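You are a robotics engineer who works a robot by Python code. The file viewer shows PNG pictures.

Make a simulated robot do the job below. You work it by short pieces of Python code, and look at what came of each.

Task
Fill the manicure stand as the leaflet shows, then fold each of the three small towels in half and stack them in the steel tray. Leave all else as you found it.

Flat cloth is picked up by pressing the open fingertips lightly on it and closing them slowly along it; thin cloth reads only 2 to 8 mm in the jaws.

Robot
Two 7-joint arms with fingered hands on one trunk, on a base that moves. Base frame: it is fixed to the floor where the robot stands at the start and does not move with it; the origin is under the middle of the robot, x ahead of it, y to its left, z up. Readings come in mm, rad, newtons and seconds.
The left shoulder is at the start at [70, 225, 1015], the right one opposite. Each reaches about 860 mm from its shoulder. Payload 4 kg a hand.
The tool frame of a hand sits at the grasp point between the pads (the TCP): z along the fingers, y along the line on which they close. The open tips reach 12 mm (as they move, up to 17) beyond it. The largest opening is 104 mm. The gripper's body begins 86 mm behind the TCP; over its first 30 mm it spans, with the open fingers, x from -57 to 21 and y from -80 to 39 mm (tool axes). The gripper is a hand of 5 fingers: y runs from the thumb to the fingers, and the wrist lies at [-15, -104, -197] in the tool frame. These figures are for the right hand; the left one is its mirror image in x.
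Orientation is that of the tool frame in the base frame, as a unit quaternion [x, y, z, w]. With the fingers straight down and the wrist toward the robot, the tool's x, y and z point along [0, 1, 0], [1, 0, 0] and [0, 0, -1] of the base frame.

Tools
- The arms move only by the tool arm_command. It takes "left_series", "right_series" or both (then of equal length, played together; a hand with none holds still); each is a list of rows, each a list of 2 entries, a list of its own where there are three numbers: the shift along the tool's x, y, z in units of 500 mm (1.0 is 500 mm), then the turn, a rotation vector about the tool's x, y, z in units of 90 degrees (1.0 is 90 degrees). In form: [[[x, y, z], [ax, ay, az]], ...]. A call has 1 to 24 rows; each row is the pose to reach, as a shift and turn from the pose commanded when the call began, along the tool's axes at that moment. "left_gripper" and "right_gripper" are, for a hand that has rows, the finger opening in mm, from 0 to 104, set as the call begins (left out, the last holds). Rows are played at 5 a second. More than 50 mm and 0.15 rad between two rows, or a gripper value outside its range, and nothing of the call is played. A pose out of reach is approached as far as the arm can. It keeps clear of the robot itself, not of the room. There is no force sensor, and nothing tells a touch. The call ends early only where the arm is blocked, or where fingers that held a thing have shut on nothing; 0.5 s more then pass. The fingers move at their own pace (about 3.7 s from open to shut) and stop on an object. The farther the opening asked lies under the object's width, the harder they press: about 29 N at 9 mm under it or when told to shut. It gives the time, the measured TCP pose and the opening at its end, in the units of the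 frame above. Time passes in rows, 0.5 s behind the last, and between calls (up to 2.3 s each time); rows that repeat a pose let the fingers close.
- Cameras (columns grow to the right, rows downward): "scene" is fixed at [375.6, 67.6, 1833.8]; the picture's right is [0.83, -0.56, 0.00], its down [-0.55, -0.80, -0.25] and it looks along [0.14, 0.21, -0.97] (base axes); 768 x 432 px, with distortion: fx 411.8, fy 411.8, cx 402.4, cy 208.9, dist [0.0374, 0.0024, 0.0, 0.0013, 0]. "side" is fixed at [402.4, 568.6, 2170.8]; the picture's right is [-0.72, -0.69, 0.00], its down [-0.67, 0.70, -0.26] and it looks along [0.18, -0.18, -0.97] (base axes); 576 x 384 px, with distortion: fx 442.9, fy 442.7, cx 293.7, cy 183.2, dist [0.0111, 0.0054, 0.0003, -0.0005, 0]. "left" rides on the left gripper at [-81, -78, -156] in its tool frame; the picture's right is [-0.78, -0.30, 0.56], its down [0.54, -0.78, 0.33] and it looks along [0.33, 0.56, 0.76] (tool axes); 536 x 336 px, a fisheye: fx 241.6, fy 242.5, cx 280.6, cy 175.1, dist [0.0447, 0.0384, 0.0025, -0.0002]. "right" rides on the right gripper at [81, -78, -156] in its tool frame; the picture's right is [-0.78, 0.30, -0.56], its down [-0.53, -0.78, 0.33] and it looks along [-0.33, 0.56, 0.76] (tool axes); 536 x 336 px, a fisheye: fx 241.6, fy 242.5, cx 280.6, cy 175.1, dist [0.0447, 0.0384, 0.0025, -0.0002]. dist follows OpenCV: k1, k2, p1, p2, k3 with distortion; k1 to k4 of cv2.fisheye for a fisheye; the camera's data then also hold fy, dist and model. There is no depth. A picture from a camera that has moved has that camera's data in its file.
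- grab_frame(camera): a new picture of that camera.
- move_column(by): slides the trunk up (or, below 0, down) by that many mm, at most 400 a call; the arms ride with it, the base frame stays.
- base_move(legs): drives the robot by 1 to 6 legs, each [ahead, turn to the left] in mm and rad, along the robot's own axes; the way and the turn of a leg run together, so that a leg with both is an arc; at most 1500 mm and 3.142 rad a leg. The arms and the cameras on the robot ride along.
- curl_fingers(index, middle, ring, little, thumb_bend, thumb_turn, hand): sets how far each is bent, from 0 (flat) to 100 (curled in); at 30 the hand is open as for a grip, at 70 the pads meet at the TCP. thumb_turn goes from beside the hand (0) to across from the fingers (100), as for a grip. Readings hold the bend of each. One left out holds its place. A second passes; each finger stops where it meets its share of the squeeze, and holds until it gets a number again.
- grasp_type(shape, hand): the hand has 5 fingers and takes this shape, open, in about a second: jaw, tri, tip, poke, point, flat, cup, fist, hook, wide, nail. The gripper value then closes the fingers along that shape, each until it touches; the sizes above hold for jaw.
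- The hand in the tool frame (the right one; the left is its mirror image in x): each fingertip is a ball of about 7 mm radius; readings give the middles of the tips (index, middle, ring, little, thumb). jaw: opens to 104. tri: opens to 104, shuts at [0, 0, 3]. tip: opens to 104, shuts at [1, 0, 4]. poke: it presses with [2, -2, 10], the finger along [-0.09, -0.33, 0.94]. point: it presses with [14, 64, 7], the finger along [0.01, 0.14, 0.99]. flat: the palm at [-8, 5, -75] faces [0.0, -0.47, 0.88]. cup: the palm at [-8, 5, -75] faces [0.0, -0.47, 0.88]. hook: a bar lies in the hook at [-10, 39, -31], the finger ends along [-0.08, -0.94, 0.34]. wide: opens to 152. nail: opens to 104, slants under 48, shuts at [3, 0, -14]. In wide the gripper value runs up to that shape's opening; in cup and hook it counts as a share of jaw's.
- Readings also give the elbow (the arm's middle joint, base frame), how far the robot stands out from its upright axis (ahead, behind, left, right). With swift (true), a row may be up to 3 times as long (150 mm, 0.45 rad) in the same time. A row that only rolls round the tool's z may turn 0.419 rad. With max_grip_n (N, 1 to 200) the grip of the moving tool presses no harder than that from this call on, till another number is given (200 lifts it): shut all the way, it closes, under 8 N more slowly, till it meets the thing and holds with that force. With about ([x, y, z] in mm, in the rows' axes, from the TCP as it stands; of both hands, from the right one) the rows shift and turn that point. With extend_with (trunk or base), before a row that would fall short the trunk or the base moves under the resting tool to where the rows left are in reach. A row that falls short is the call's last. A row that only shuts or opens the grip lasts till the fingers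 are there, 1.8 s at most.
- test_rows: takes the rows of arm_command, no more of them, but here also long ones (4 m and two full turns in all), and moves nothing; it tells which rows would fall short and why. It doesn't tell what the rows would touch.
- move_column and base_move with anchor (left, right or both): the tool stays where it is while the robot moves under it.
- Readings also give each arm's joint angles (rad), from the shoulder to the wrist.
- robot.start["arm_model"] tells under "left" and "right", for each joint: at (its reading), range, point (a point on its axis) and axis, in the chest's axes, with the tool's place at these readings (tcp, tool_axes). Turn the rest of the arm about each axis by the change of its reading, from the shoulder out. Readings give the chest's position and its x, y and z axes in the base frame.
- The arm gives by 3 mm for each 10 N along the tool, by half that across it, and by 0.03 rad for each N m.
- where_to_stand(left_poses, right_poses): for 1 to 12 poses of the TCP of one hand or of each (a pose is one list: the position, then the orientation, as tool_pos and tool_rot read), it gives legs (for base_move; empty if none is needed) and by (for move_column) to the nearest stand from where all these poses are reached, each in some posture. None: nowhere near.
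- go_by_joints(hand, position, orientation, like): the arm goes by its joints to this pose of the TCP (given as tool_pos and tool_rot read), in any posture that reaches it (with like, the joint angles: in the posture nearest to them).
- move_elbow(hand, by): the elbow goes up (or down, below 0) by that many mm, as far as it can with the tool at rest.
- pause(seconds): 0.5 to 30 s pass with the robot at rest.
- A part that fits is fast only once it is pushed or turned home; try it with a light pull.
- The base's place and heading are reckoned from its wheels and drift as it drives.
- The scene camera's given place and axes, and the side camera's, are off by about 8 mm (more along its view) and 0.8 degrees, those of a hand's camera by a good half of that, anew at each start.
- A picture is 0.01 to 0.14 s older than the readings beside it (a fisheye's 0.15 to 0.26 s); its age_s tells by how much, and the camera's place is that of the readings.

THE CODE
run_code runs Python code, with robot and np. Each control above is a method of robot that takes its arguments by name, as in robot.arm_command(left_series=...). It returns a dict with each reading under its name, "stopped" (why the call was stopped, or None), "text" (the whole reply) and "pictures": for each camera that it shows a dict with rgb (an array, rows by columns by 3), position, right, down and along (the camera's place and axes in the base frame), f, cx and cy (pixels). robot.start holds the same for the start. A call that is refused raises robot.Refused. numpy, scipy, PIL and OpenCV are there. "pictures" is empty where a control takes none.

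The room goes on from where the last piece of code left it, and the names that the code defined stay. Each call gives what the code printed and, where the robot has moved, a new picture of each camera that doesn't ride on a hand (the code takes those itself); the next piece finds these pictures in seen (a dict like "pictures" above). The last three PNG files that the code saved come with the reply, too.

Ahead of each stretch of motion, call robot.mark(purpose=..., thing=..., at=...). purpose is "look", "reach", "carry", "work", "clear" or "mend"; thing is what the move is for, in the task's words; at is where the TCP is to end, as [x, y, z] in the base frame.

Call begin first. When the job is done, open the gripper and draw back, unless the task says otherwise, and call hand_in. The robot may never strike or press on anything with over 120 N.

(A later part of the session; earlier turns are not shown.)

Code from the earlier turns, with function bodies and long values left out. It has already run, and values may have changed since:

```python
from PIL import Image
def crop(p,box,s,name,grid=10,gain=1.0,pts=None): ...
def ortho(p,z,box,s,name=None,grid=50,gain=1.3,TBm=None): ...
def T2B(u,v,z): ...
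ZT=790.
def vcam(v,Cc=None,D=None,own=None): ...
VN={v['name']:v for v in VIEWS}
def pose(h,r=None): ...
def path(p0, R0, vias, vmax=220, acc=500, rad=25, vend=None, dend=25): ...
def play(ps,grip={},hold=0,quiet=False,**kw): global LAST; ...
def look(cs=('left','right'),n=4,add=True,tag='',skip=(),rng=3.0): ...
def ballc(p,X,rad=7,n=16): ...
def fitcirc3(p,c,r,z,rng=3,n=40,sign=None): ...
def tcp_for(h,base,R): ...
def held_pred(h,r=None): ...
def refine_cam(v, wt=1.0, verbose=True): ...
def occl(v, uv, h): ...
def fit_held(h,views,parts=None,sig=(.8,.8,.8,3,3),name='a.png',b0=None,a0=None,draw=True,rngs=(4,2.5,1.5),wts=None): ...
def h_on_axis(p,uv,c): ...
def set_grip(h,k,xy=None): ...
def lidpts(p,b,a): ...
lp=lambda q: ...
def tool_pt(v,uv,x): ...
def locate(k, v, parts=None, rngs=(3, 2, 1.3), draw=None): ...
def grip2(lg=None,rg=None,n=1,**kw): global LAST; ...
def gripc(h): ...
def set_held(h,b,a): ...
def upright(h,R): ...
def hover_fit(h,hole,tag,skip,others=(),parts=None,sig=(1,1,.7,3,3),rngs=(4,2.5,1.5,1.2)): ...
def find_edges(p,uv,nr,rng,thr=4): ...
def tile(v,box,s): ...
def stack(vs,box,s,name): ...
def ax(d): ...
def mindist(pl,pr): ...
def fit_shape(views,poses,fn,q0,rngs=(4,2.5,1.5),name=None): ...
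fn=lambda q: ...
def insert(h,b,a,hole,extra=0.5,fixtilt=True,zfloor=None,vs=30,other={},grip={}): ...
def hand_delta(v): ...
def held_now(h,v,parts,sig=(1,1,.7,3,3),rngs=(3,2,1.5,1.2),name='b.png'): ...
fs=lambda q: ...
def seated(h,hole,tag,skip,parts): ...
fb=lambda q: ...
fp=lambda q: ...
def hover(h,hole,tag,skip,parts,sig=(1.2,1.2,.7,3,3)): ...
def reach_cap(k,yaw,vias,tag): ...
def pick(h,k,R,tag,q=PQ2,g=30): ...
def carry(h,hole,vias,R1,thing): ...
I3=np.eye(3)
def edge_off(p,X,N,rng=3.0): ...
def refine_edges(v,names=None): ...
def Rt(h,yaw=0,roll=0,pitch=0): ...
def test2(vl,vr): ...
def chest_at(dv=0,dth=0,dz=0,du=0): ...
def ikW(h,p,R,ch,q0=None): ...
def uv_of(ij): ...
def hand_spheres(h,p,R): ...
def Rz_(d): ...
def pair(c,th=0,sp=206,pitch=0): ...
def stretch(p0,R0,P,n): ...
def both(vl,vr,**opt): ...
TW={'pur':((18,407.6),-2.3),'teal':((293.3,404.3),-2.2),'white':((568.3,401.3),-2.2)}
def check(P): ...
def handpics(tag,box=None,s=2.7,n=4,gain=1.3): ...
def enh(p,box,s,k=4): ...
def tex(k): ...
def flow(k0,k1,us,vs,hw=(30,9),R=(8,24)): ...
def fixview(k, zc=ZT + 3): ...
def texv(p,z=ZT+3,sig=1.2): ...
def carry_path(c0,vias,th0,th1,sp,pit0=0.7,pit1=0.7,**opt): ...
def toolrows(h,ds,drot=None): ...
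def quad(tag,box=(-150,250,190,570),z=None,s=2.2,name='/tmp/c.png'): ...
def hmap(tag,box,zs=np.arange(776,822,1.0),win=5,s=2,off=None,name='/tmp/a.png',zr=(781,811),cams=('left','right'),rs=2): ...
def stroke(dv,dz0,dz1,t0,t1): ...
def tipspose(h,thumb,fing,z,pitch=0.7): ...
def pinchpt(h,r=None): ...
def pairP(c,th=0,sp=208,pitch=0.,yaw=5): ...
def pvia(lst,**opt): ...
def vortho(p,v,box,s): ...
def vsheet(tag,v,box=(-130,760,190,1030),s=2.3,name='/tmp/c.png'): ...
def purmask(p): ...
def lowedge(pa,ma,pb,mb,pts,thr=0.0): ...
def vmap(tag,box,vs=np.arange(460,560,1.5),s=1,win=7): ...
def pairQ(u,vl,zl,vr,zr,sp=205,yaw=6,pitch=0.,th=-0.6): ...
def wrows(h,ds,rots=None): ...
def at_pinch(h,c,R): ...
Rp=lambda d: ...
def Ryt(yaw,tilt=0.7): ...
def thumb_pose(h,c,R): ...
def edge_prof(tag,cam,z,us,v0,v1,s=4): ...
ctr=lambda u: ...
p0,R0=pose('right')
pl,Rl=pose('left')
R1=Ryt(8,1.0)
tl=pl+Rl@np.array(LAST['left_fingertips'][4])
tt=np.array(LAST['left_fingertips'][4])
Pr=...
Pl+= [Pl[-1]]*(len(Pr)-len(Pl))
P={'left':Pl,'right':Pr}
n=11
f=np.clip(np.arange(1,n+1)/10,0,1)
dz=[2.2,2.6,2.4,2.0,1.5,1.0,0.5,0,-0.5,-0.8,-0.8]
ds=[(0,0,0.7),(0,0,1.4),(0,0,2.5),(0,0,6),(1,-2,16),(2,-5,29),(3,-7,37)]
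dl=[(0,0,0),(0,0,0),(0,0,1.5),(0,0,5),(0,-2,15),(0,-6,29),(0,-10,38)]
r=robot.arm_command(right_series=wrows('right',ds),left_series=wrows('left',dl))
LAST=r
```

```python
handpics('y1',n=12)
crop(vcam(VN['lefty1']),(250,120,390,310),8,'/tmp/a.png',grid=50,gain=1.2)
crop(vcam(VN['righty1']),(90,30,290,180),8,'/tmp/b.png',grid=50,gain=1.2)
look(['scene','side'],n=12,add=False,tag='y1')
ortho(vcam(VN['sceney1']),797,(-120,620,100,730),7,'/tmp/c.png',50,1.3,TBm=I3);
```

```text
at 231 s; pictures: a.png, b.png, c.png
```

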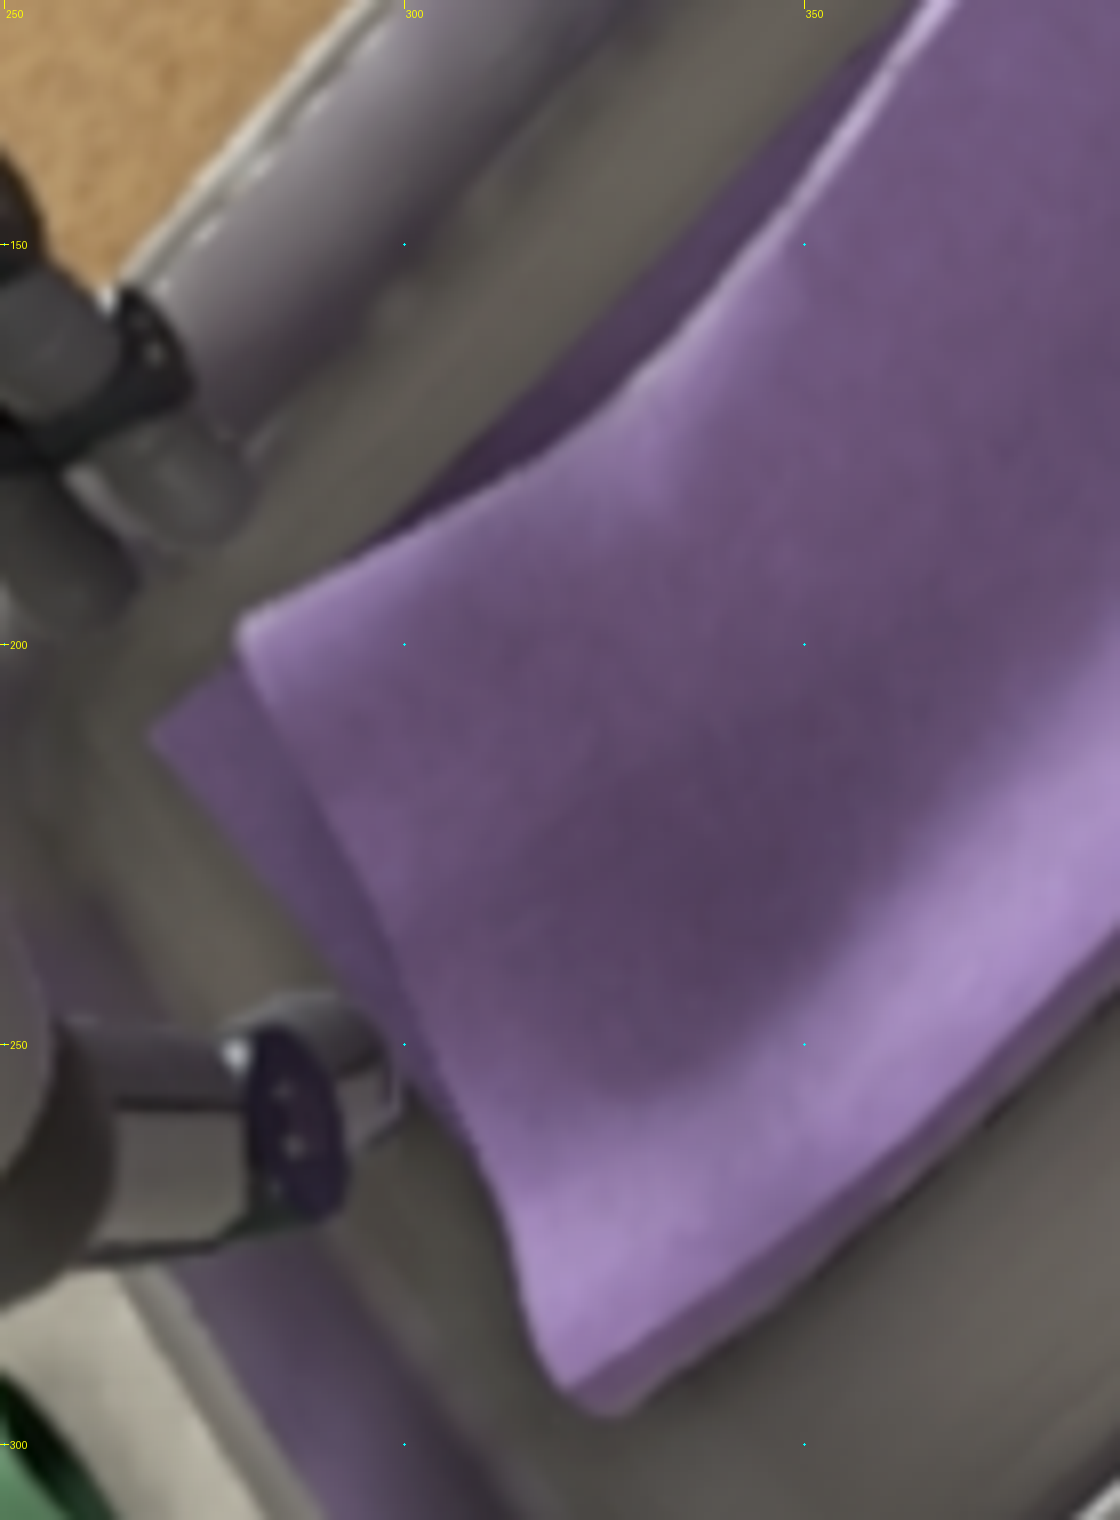

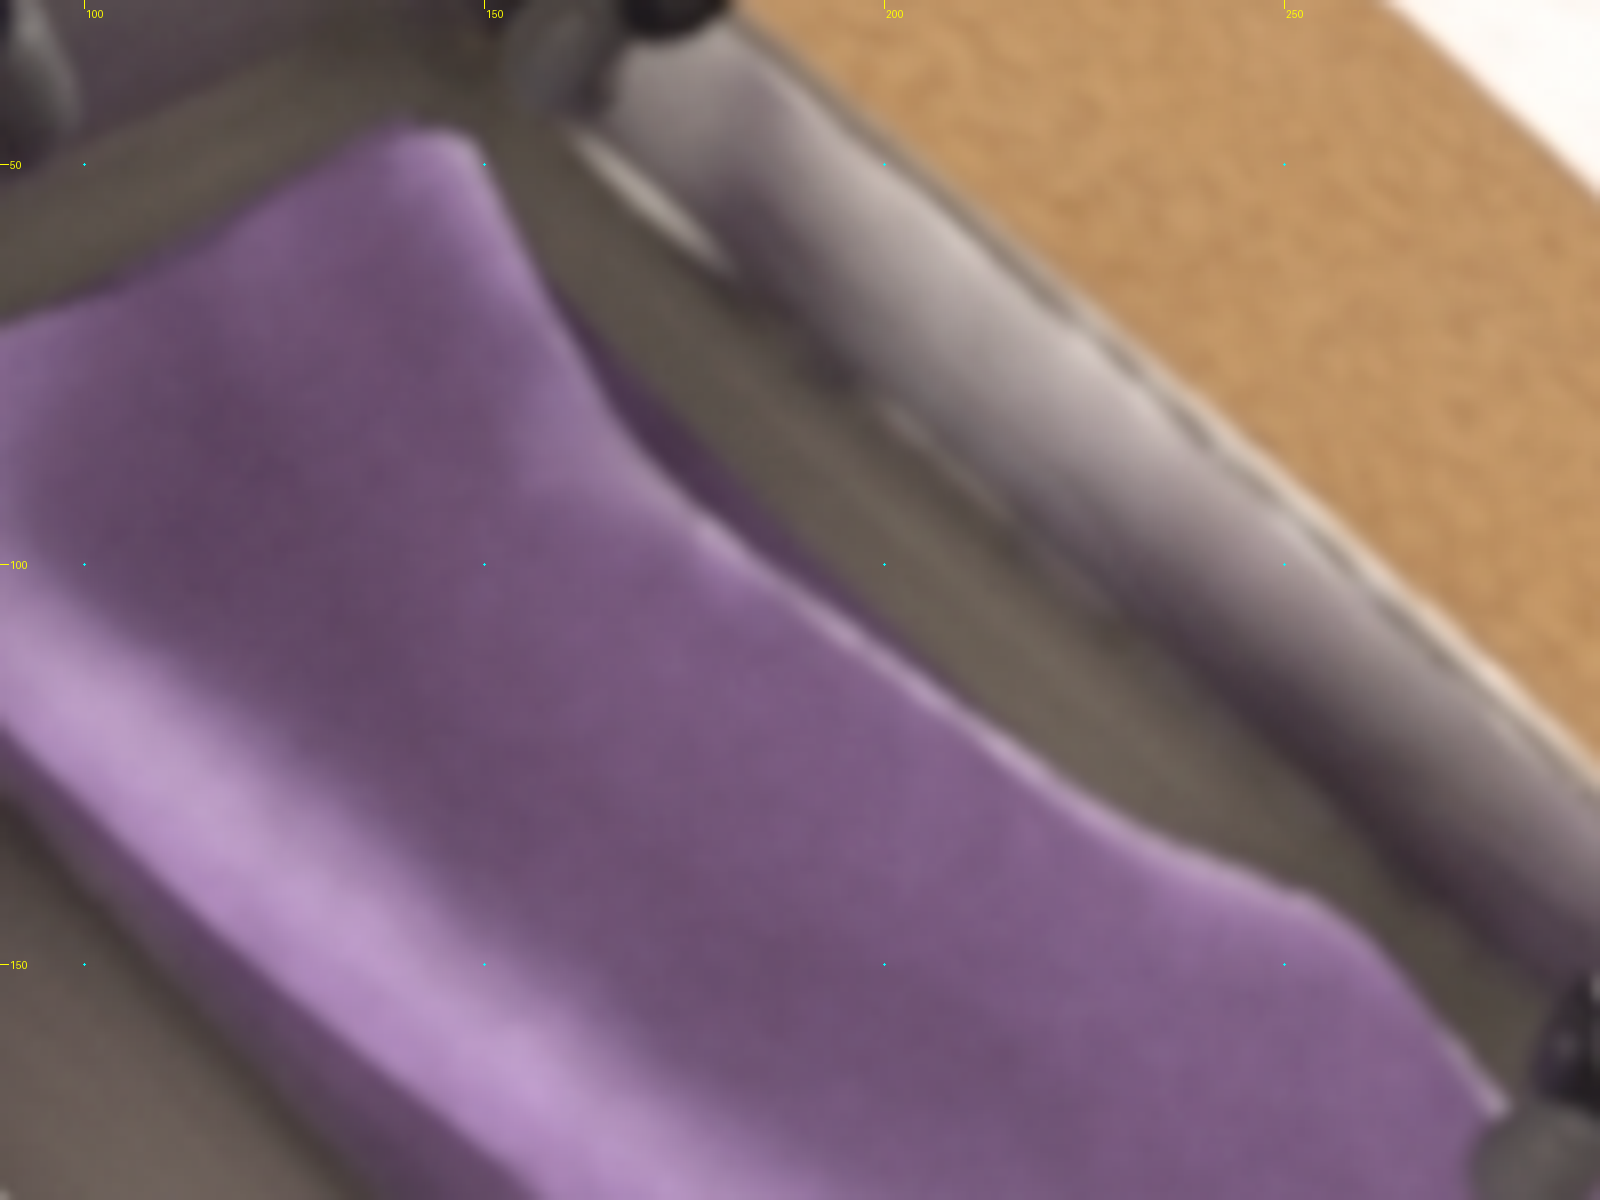

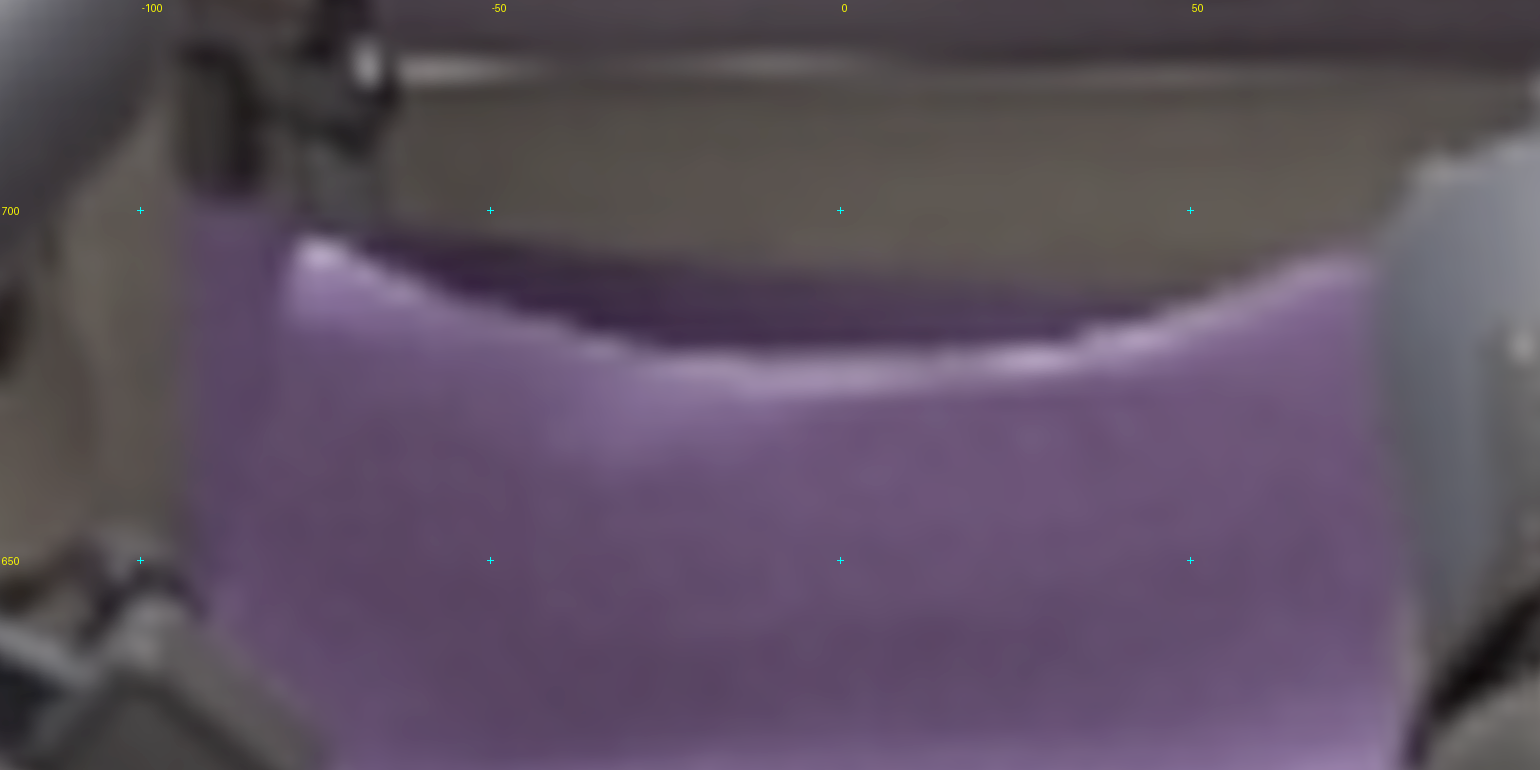

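```python
print(TW)
PY={'left':0.,'right':0.}
G=pairP((293.4,407.3,816),th=-2.2,sp=206,pitch=0.7,yaw=6)
G1=pairP((32,535,856),th=-2,sp=206,pitch=0.7,yaw=10)
G2=pairP((215,432,840),th=-2.2,sp=206,pitch=0.7,yaw=7)
P=pvia([(G1,70),(G2,60),(G,20)],vmax=230)
check(P)
for a,b in zip(P['left'],P['right']): print(a[0],b[0])
```

```text
{'pur': ((18, 407.6), -2.3), 'teal': ((293.3, 404.3), -2.2), 'white': ((568.3, 401.3), -2.2)}
n 12 gap [39, 38, 41, 45, 46, 43, 38, 34, 29, 23, 19, 17]
left max step 43.1 0.033
right max step 40.1 0.011
['every row is in reach']
[-75.3 649.3 840.9] [122.2 611.5 841.4]
[-74.2 622.2 844.6] [126.6 587.6 845.7]
[-70.8 582.9 849.6] [139.  554.1 850.4]
[-57.2 548.3 852.3] [160.5 524.1 852. ]
[-32.4 519.8 852.2] [190.7 500.5 851.1]
[  2.7 497.3 849.6] [225.1 480.3 848.2]
[ 40.2 476.3 846.3] [259.9 460.8 845.1]
[ 77.8 455.6 842.6] [295.  442.1 841.1]
[116.4 437.4 836.2] [331.  425.9 834.3]
[154.7 422.7 826.8] [365.1 413.3 825.5]
[180.7 414.3 819. ] [387.5 406.1 818.7]
[190.5 411.3 816. ] [396.3 403.3 816. ]
at 231 s; pictures: scene, side
```

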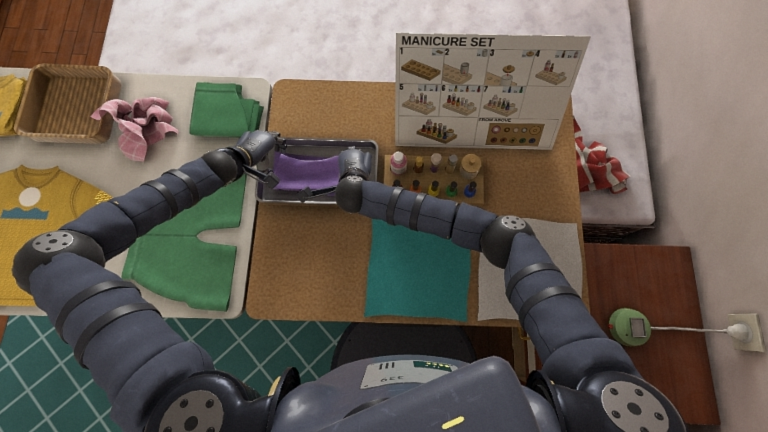

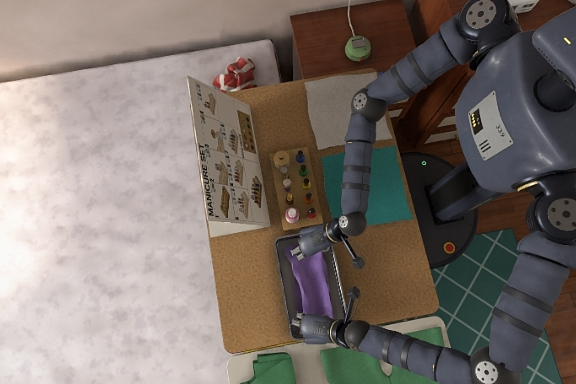

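```python
robot.mark(purpose='reach',thing='teal towel',at=T2B(396,403,794).tolist())
play(P,{'left':52,'right':52})
handpics('t1')
quad('t1',box=(140,250,450,570),z=ZT+3,s=2.2)
```

```text
rows 12 t 233.8 stopped None chest [ 270.3   87.3 1304.1]
left [190.5 411.6 817.8] err [-0.   0.4  1.8] rot err deg [-0.06, -0.17, 0.27] w 51.1 tips [[-9.2, 32.2, 3.6], [8.6, 33.4, 4.3], [-0.1, -33.9, 2.7]] q [0.58, 0.66, -1.68, 2.12, -0.15, -1.38, 1.56]
right [396.3 402.8 814.6] err [-0.1 -0.6 -1.4] rot err deg [0.13, 0.08, 0.23] w 51.8 tips [[8.5, 32.6, 4.0], [-9.4, 33.4, 4.1], [-0.4, -34.1, 3.4]] q [0.62, 0.8, -1.78, 2.18, -0.19, -1.36, 1.7]
["left joints allow a turn about the tool's z of: [1.571, -1.396]", "right joints allow a turn about the tool's z of: [1.571, -1.571]"]
at 234 s; pictures: scene, side, a.png, b.png, c.png
```

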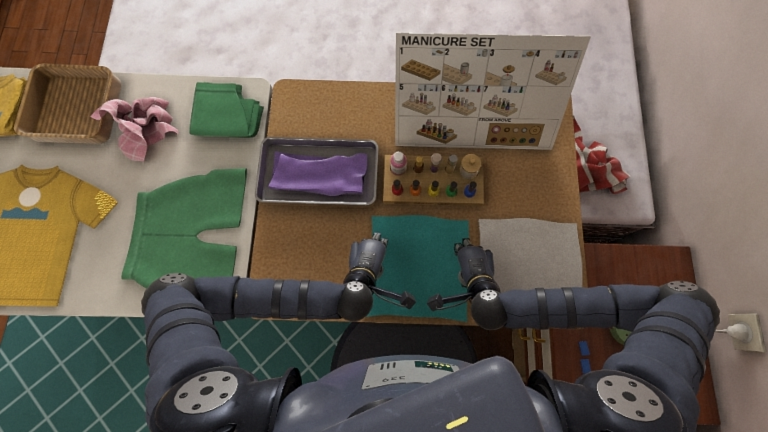

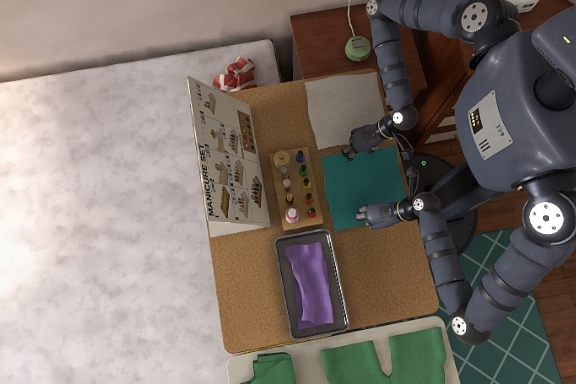

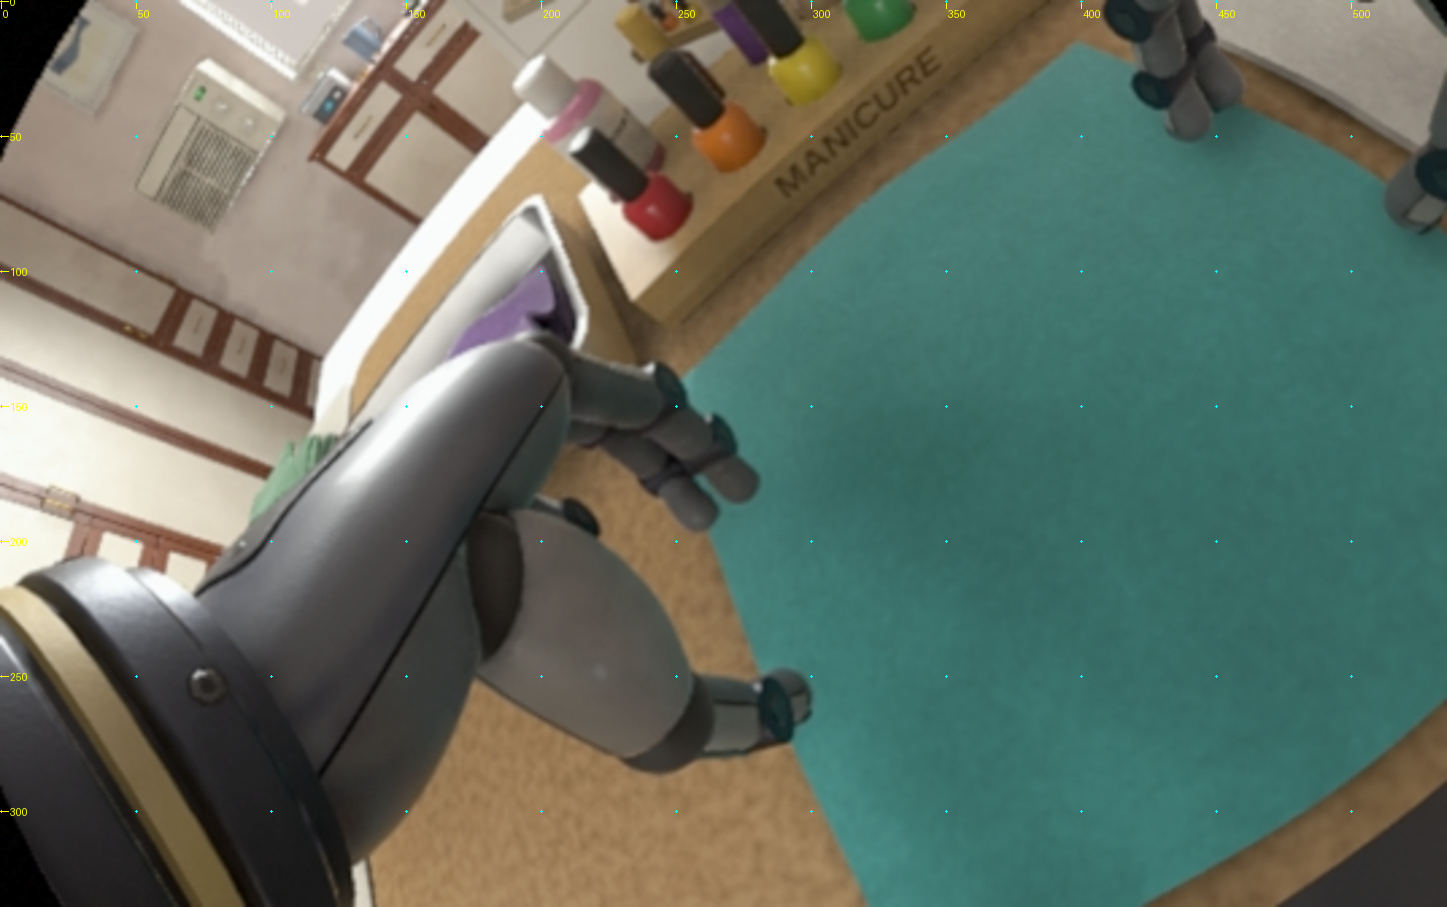

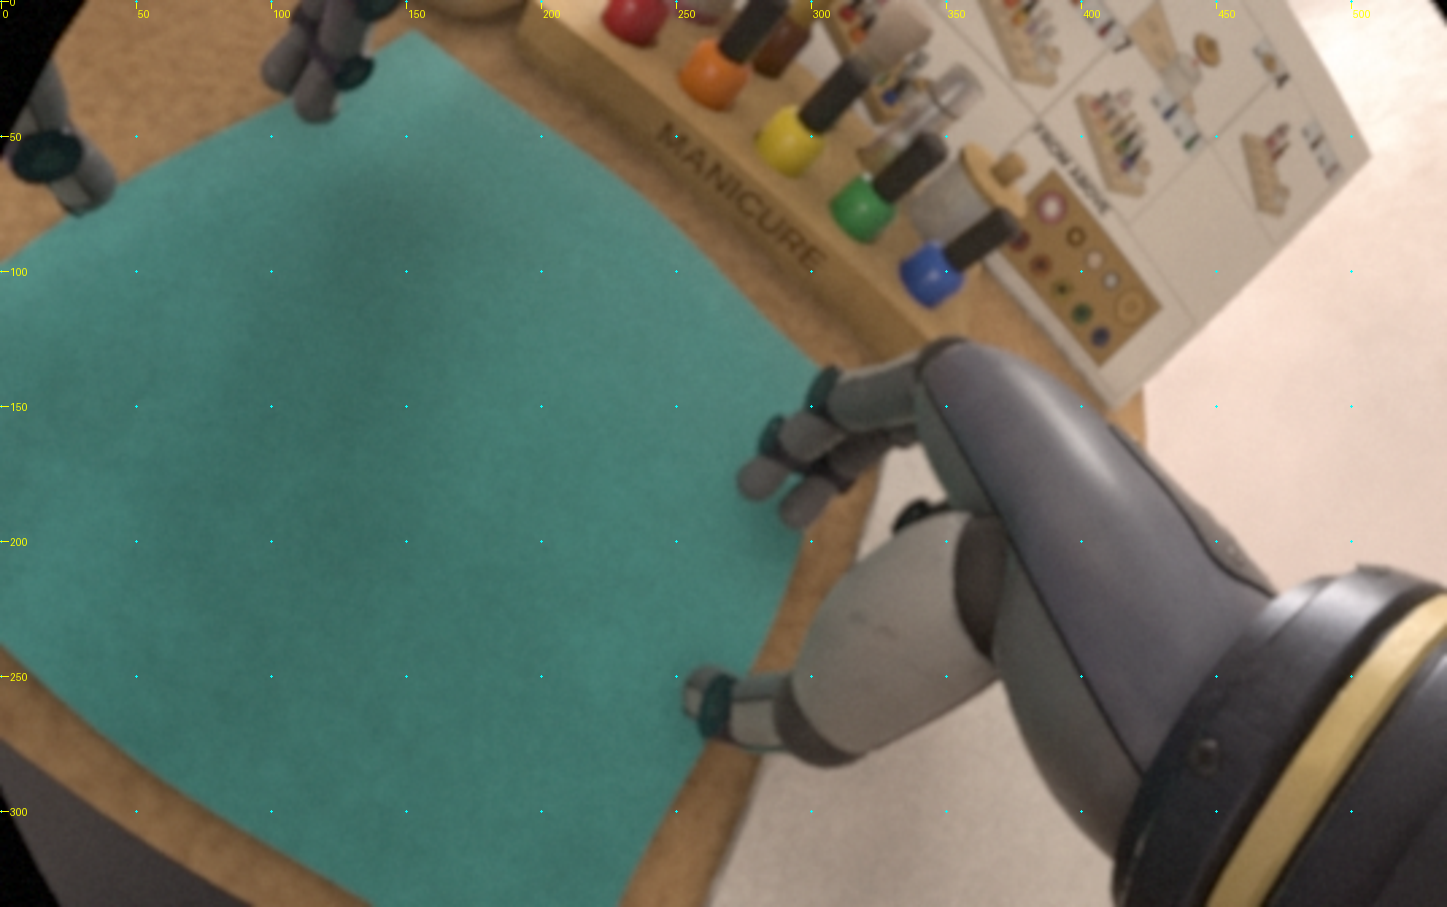

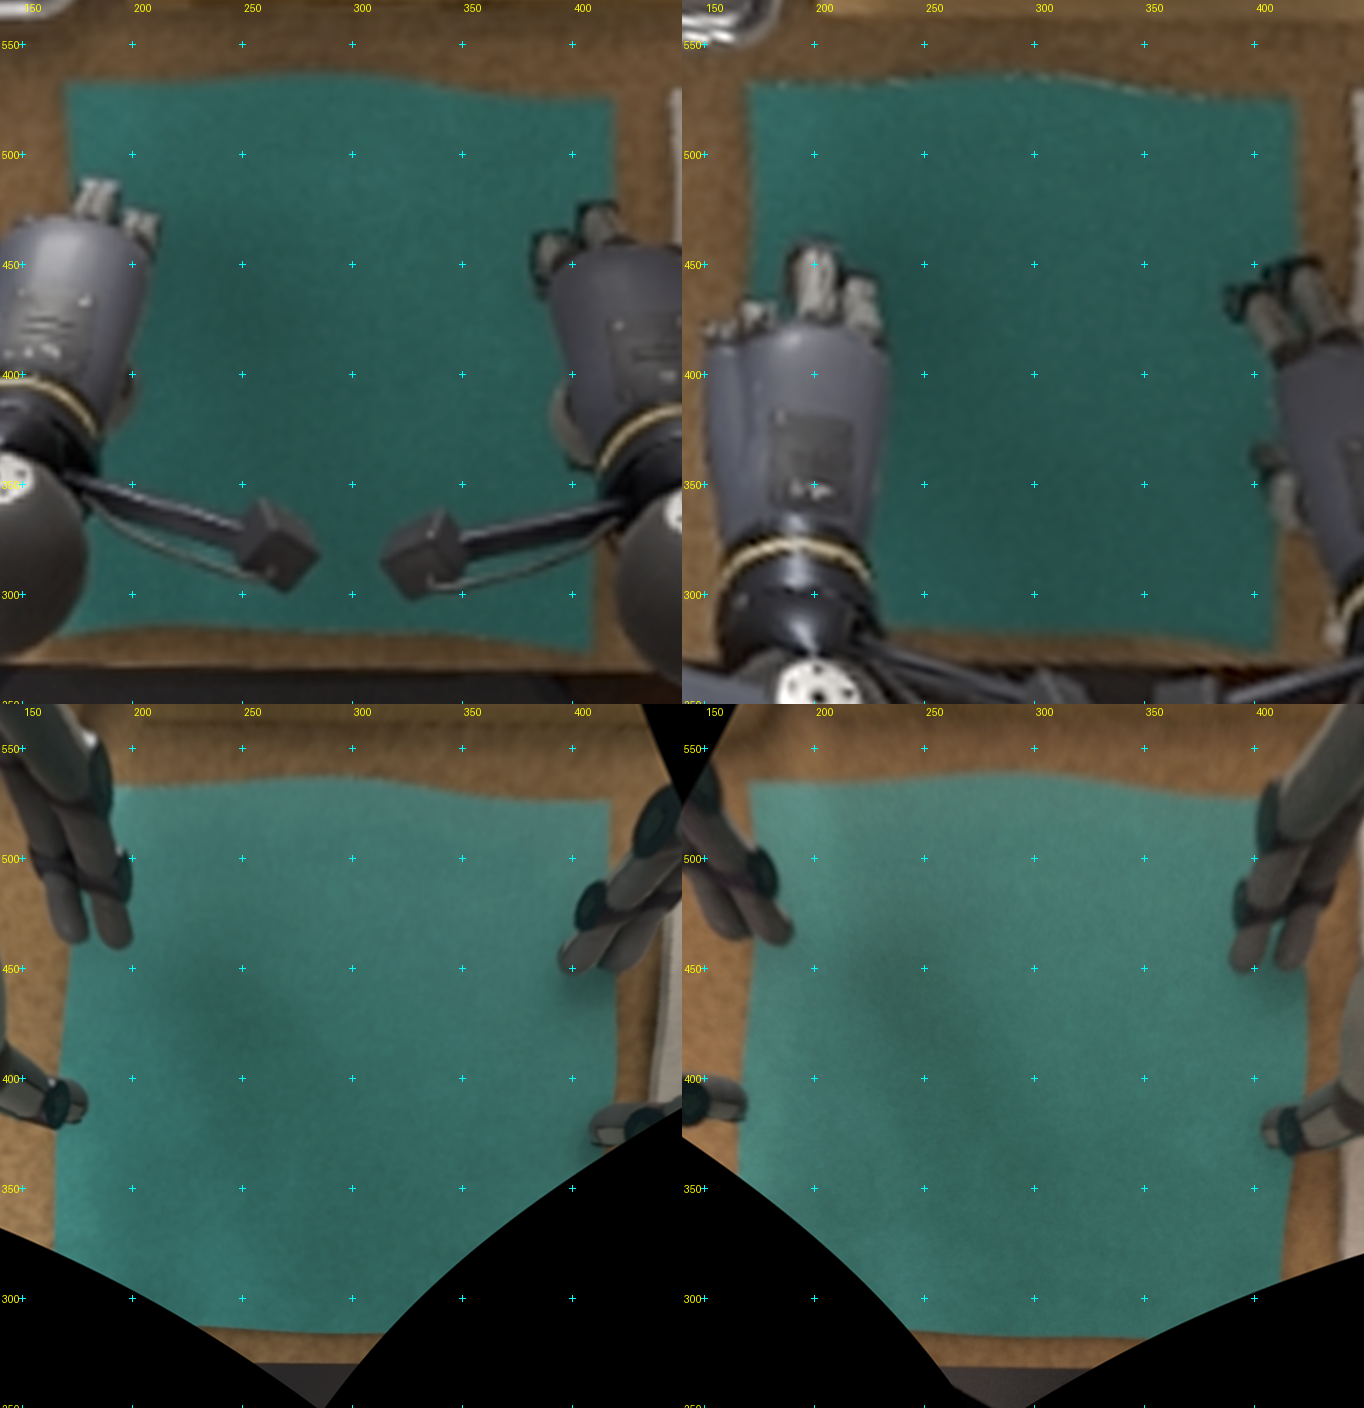

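```python
r=robot.grab_frame(camera='left')
print([k for k in r.keys()][:40])
if 'left_tool_pos' in r:
    for h in ('left','right'): print(pose(h,r)[0],pose(h)[0])
look(['scene','side'],n=8,add=False,tag='t1')
ims=[ortho(vcam(VN[k+'t1']),797,(-150,530,210,750),2.6,None,50,1.2,TBm=I3) for k in ('scene','side')]
S=Image.new('RGB',(ims[0].size[0]*2,ims[0].size[1])); S.paste(ims[0],(0,0)); S.paste(ims[1],(ims[0].size[0],0)); S.save('/tmp/a.png')
crop(vcam(VN['leftt1']),(150,60,250,150),10,'/tmp/b.png',grid=50,gain=1.3)
```

```text
['stopped', 'text', 'taken', 'pictures']
at 234 s; pictures: a.png, b.png
```

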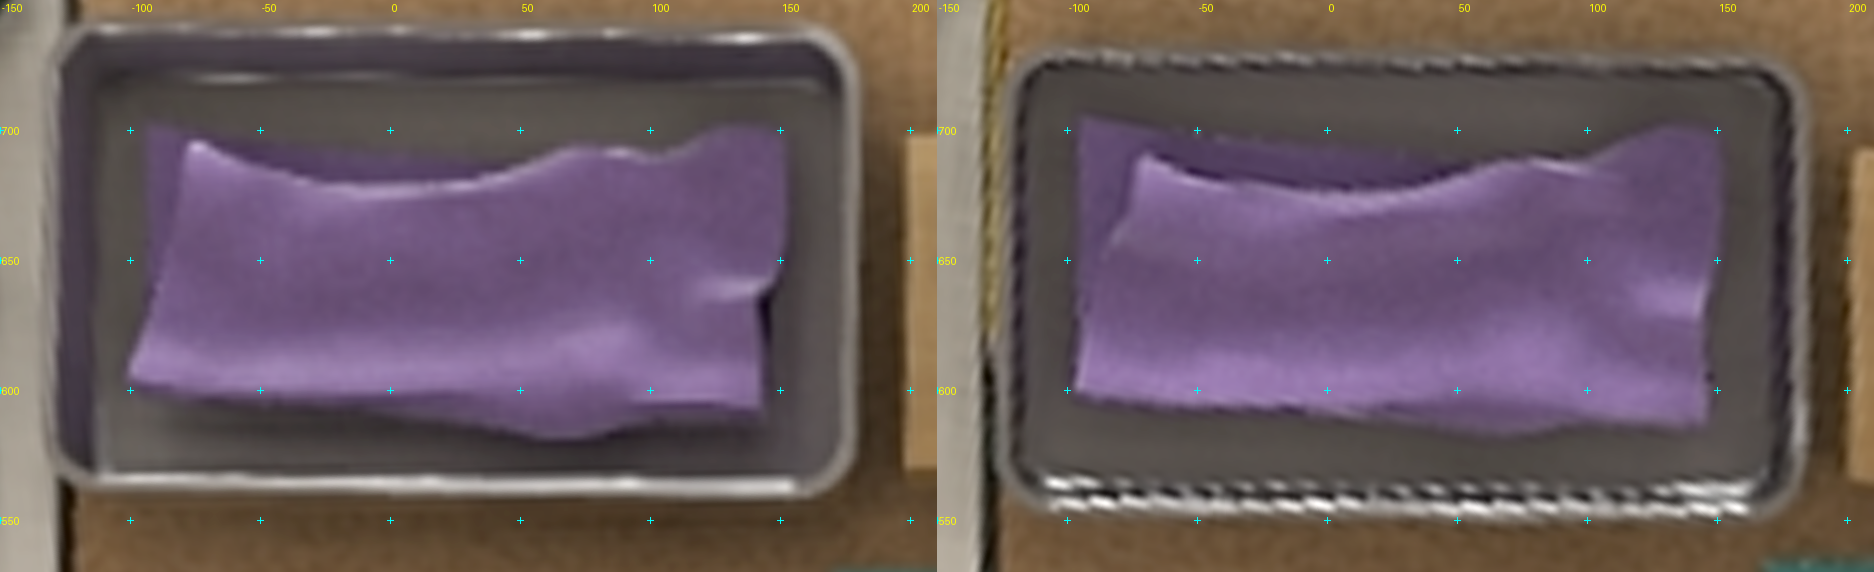

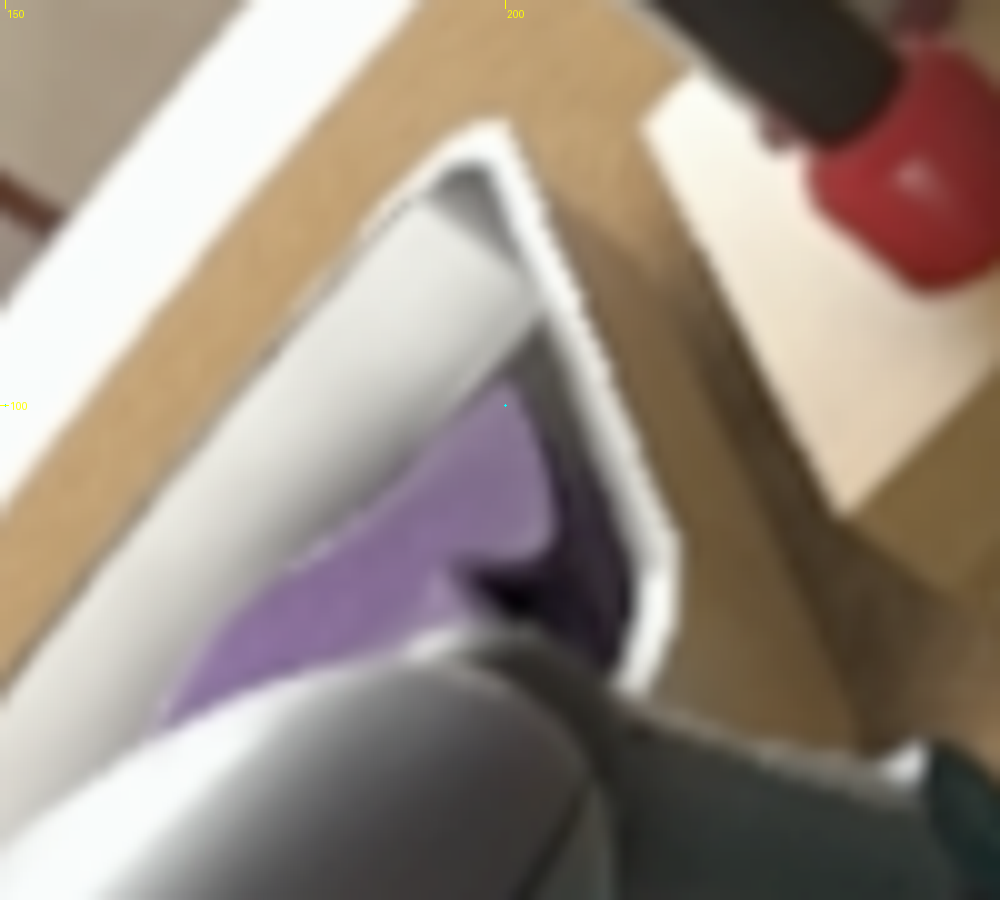

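```python
G=pairP((293.4,407.3,793.3),th=-2.2,sp=206,pitch=0.7,yaw=6)
G['left'][0][2]+=0.7; G['right'][0][2]-=0.5
P=pvia([G],vmax=90,vend=30,dend=8)
check(P)
play(P)
handpics('t2')
```

```text
n 3 gap [18, 17, 17]
left max step 10.5 0.002
right max step 9.6 0.002
['every row is in reach']
rows 3 t 234.9 stopped None chest [ 269.9   86.8 1304.2]
left [190.5 410.8 795.2] err [-0.  -0.5  1.2] rot err deg [-0.03, -0.28, -0.35] w 51.1 tips [[-7.8, 32.9, 3.6], [8.6, 33.4, 4.3], [0.6, -34.0, 2.9]] q [0.55, 0.65, -1.69, 2.05, -0.18, -1.32, 1.57]
right [397.  404.2 794.7] err [0.7 0.8 1.9] rot err deg [0.24, 0.12, 0.12] w 52.1 tips [[8.5, 32.6, 4.0], [-9.4, 33.4, 4.1], [-0.4, -34.1, 3.4]] q [0.6, 0.78, -1.78, 2.11, -0.22, -1.32, 1.72]
["left joints allow a turn about the tool's z of: [1.571, -1.571]", "right joints allow a turn about the tool's z of: [1.745, -1.571]"]
at 235 s; pictures: scene, side, a.png, b.png
```

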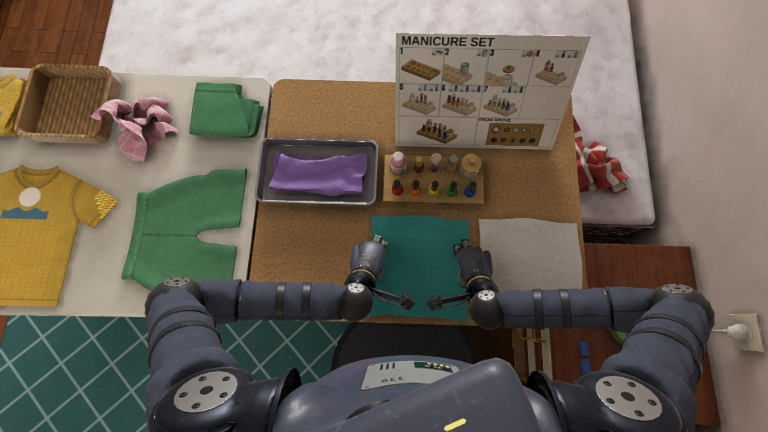

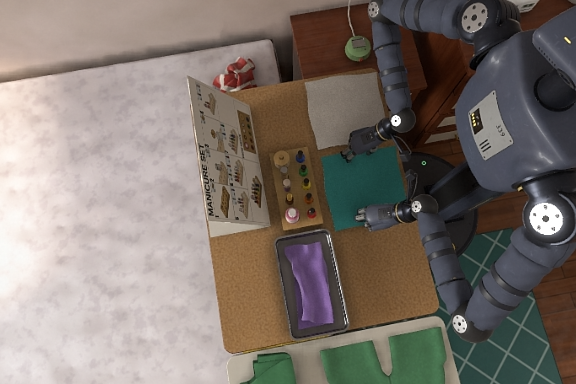

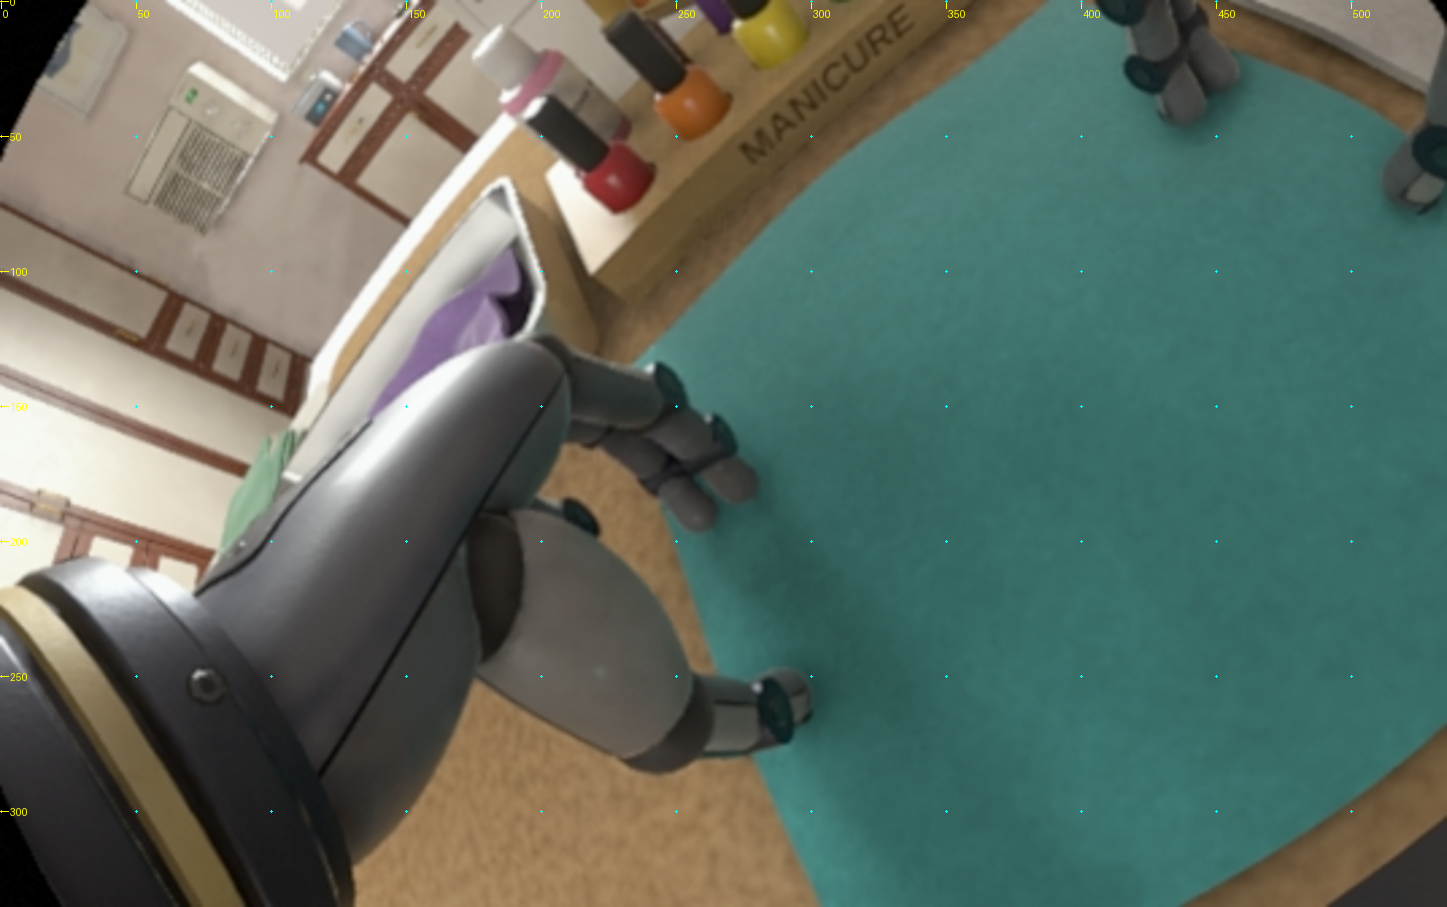

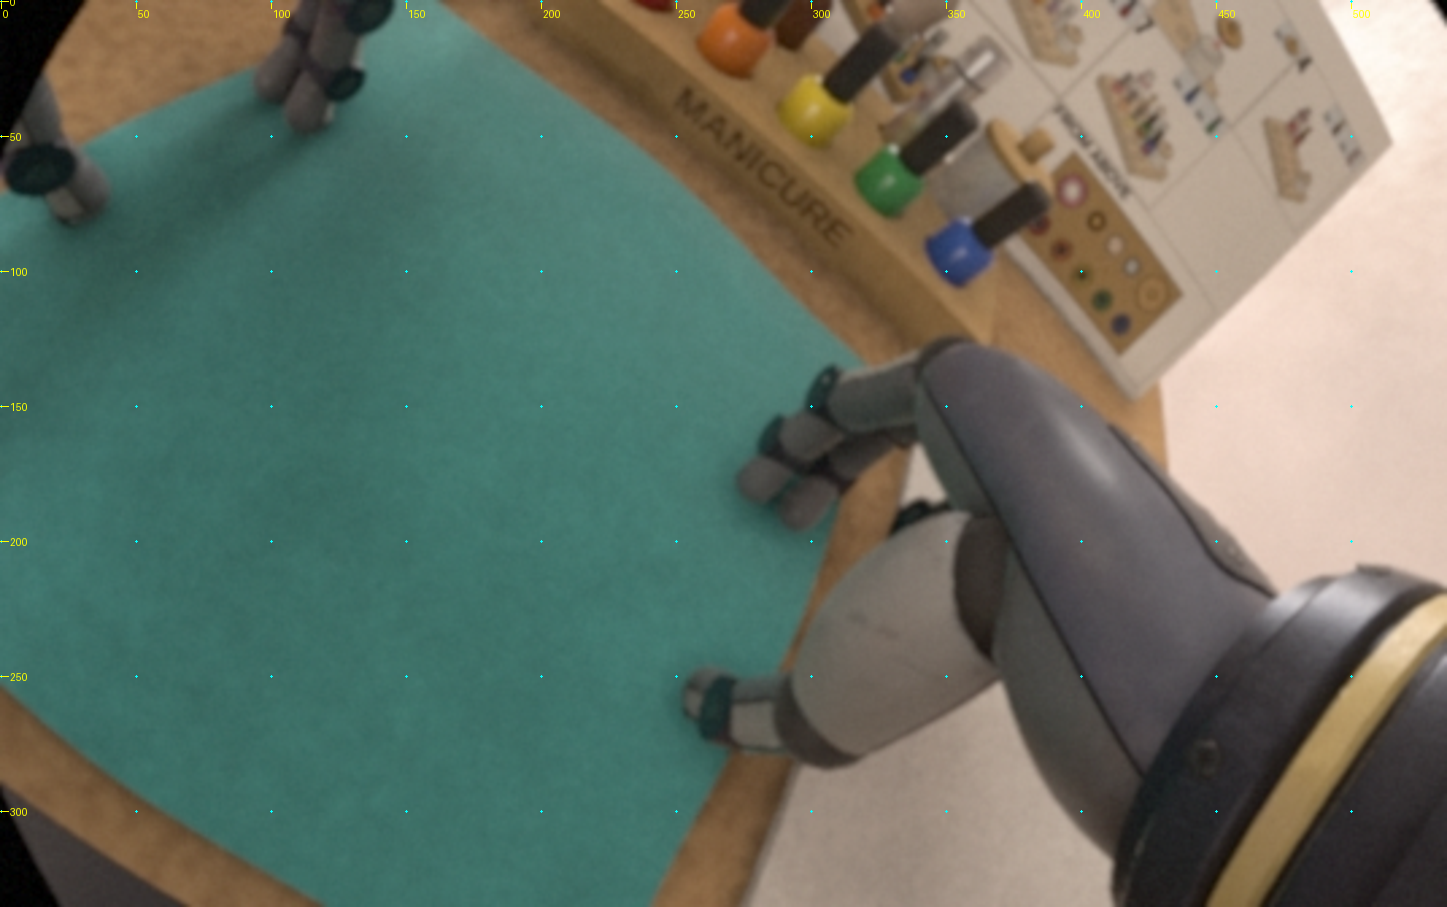

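```python
robot.mark(purpose='work',thing='teal towel',at=T2B(397,404,794).tolist())
r=robot.arm_command(left_series=wrows('left',[(0,0,-.2)]*3),right_series=wrows('right',[(0,0,-.8)]*3),left_gripper=0,right_gripper=0,max_grip_n=7.9); LAST=r
for h in ('left','right'): print(r['time'],r['stopped'],pose(h)[0],r[h+'_width'],[r[h+'_fingertips'][i] for i in (0,1,4)])
handpics('t3')
```

```text
238.6 None [190.7 411.  797.1] 0.0 [[-6.7, -0.7, 2.9], [8.7, 0.9, 4.6], [0.9, -16.6, 4.4]]
238.6 None [396.  404.4 794.3] 10.8 [[8.9, 3.3, 3.3], [-8.5, 10.4, 2.5], [0.8, -14.6, 2.1]]
at 239 s; pictures: scene, side, a.png, b.png
```

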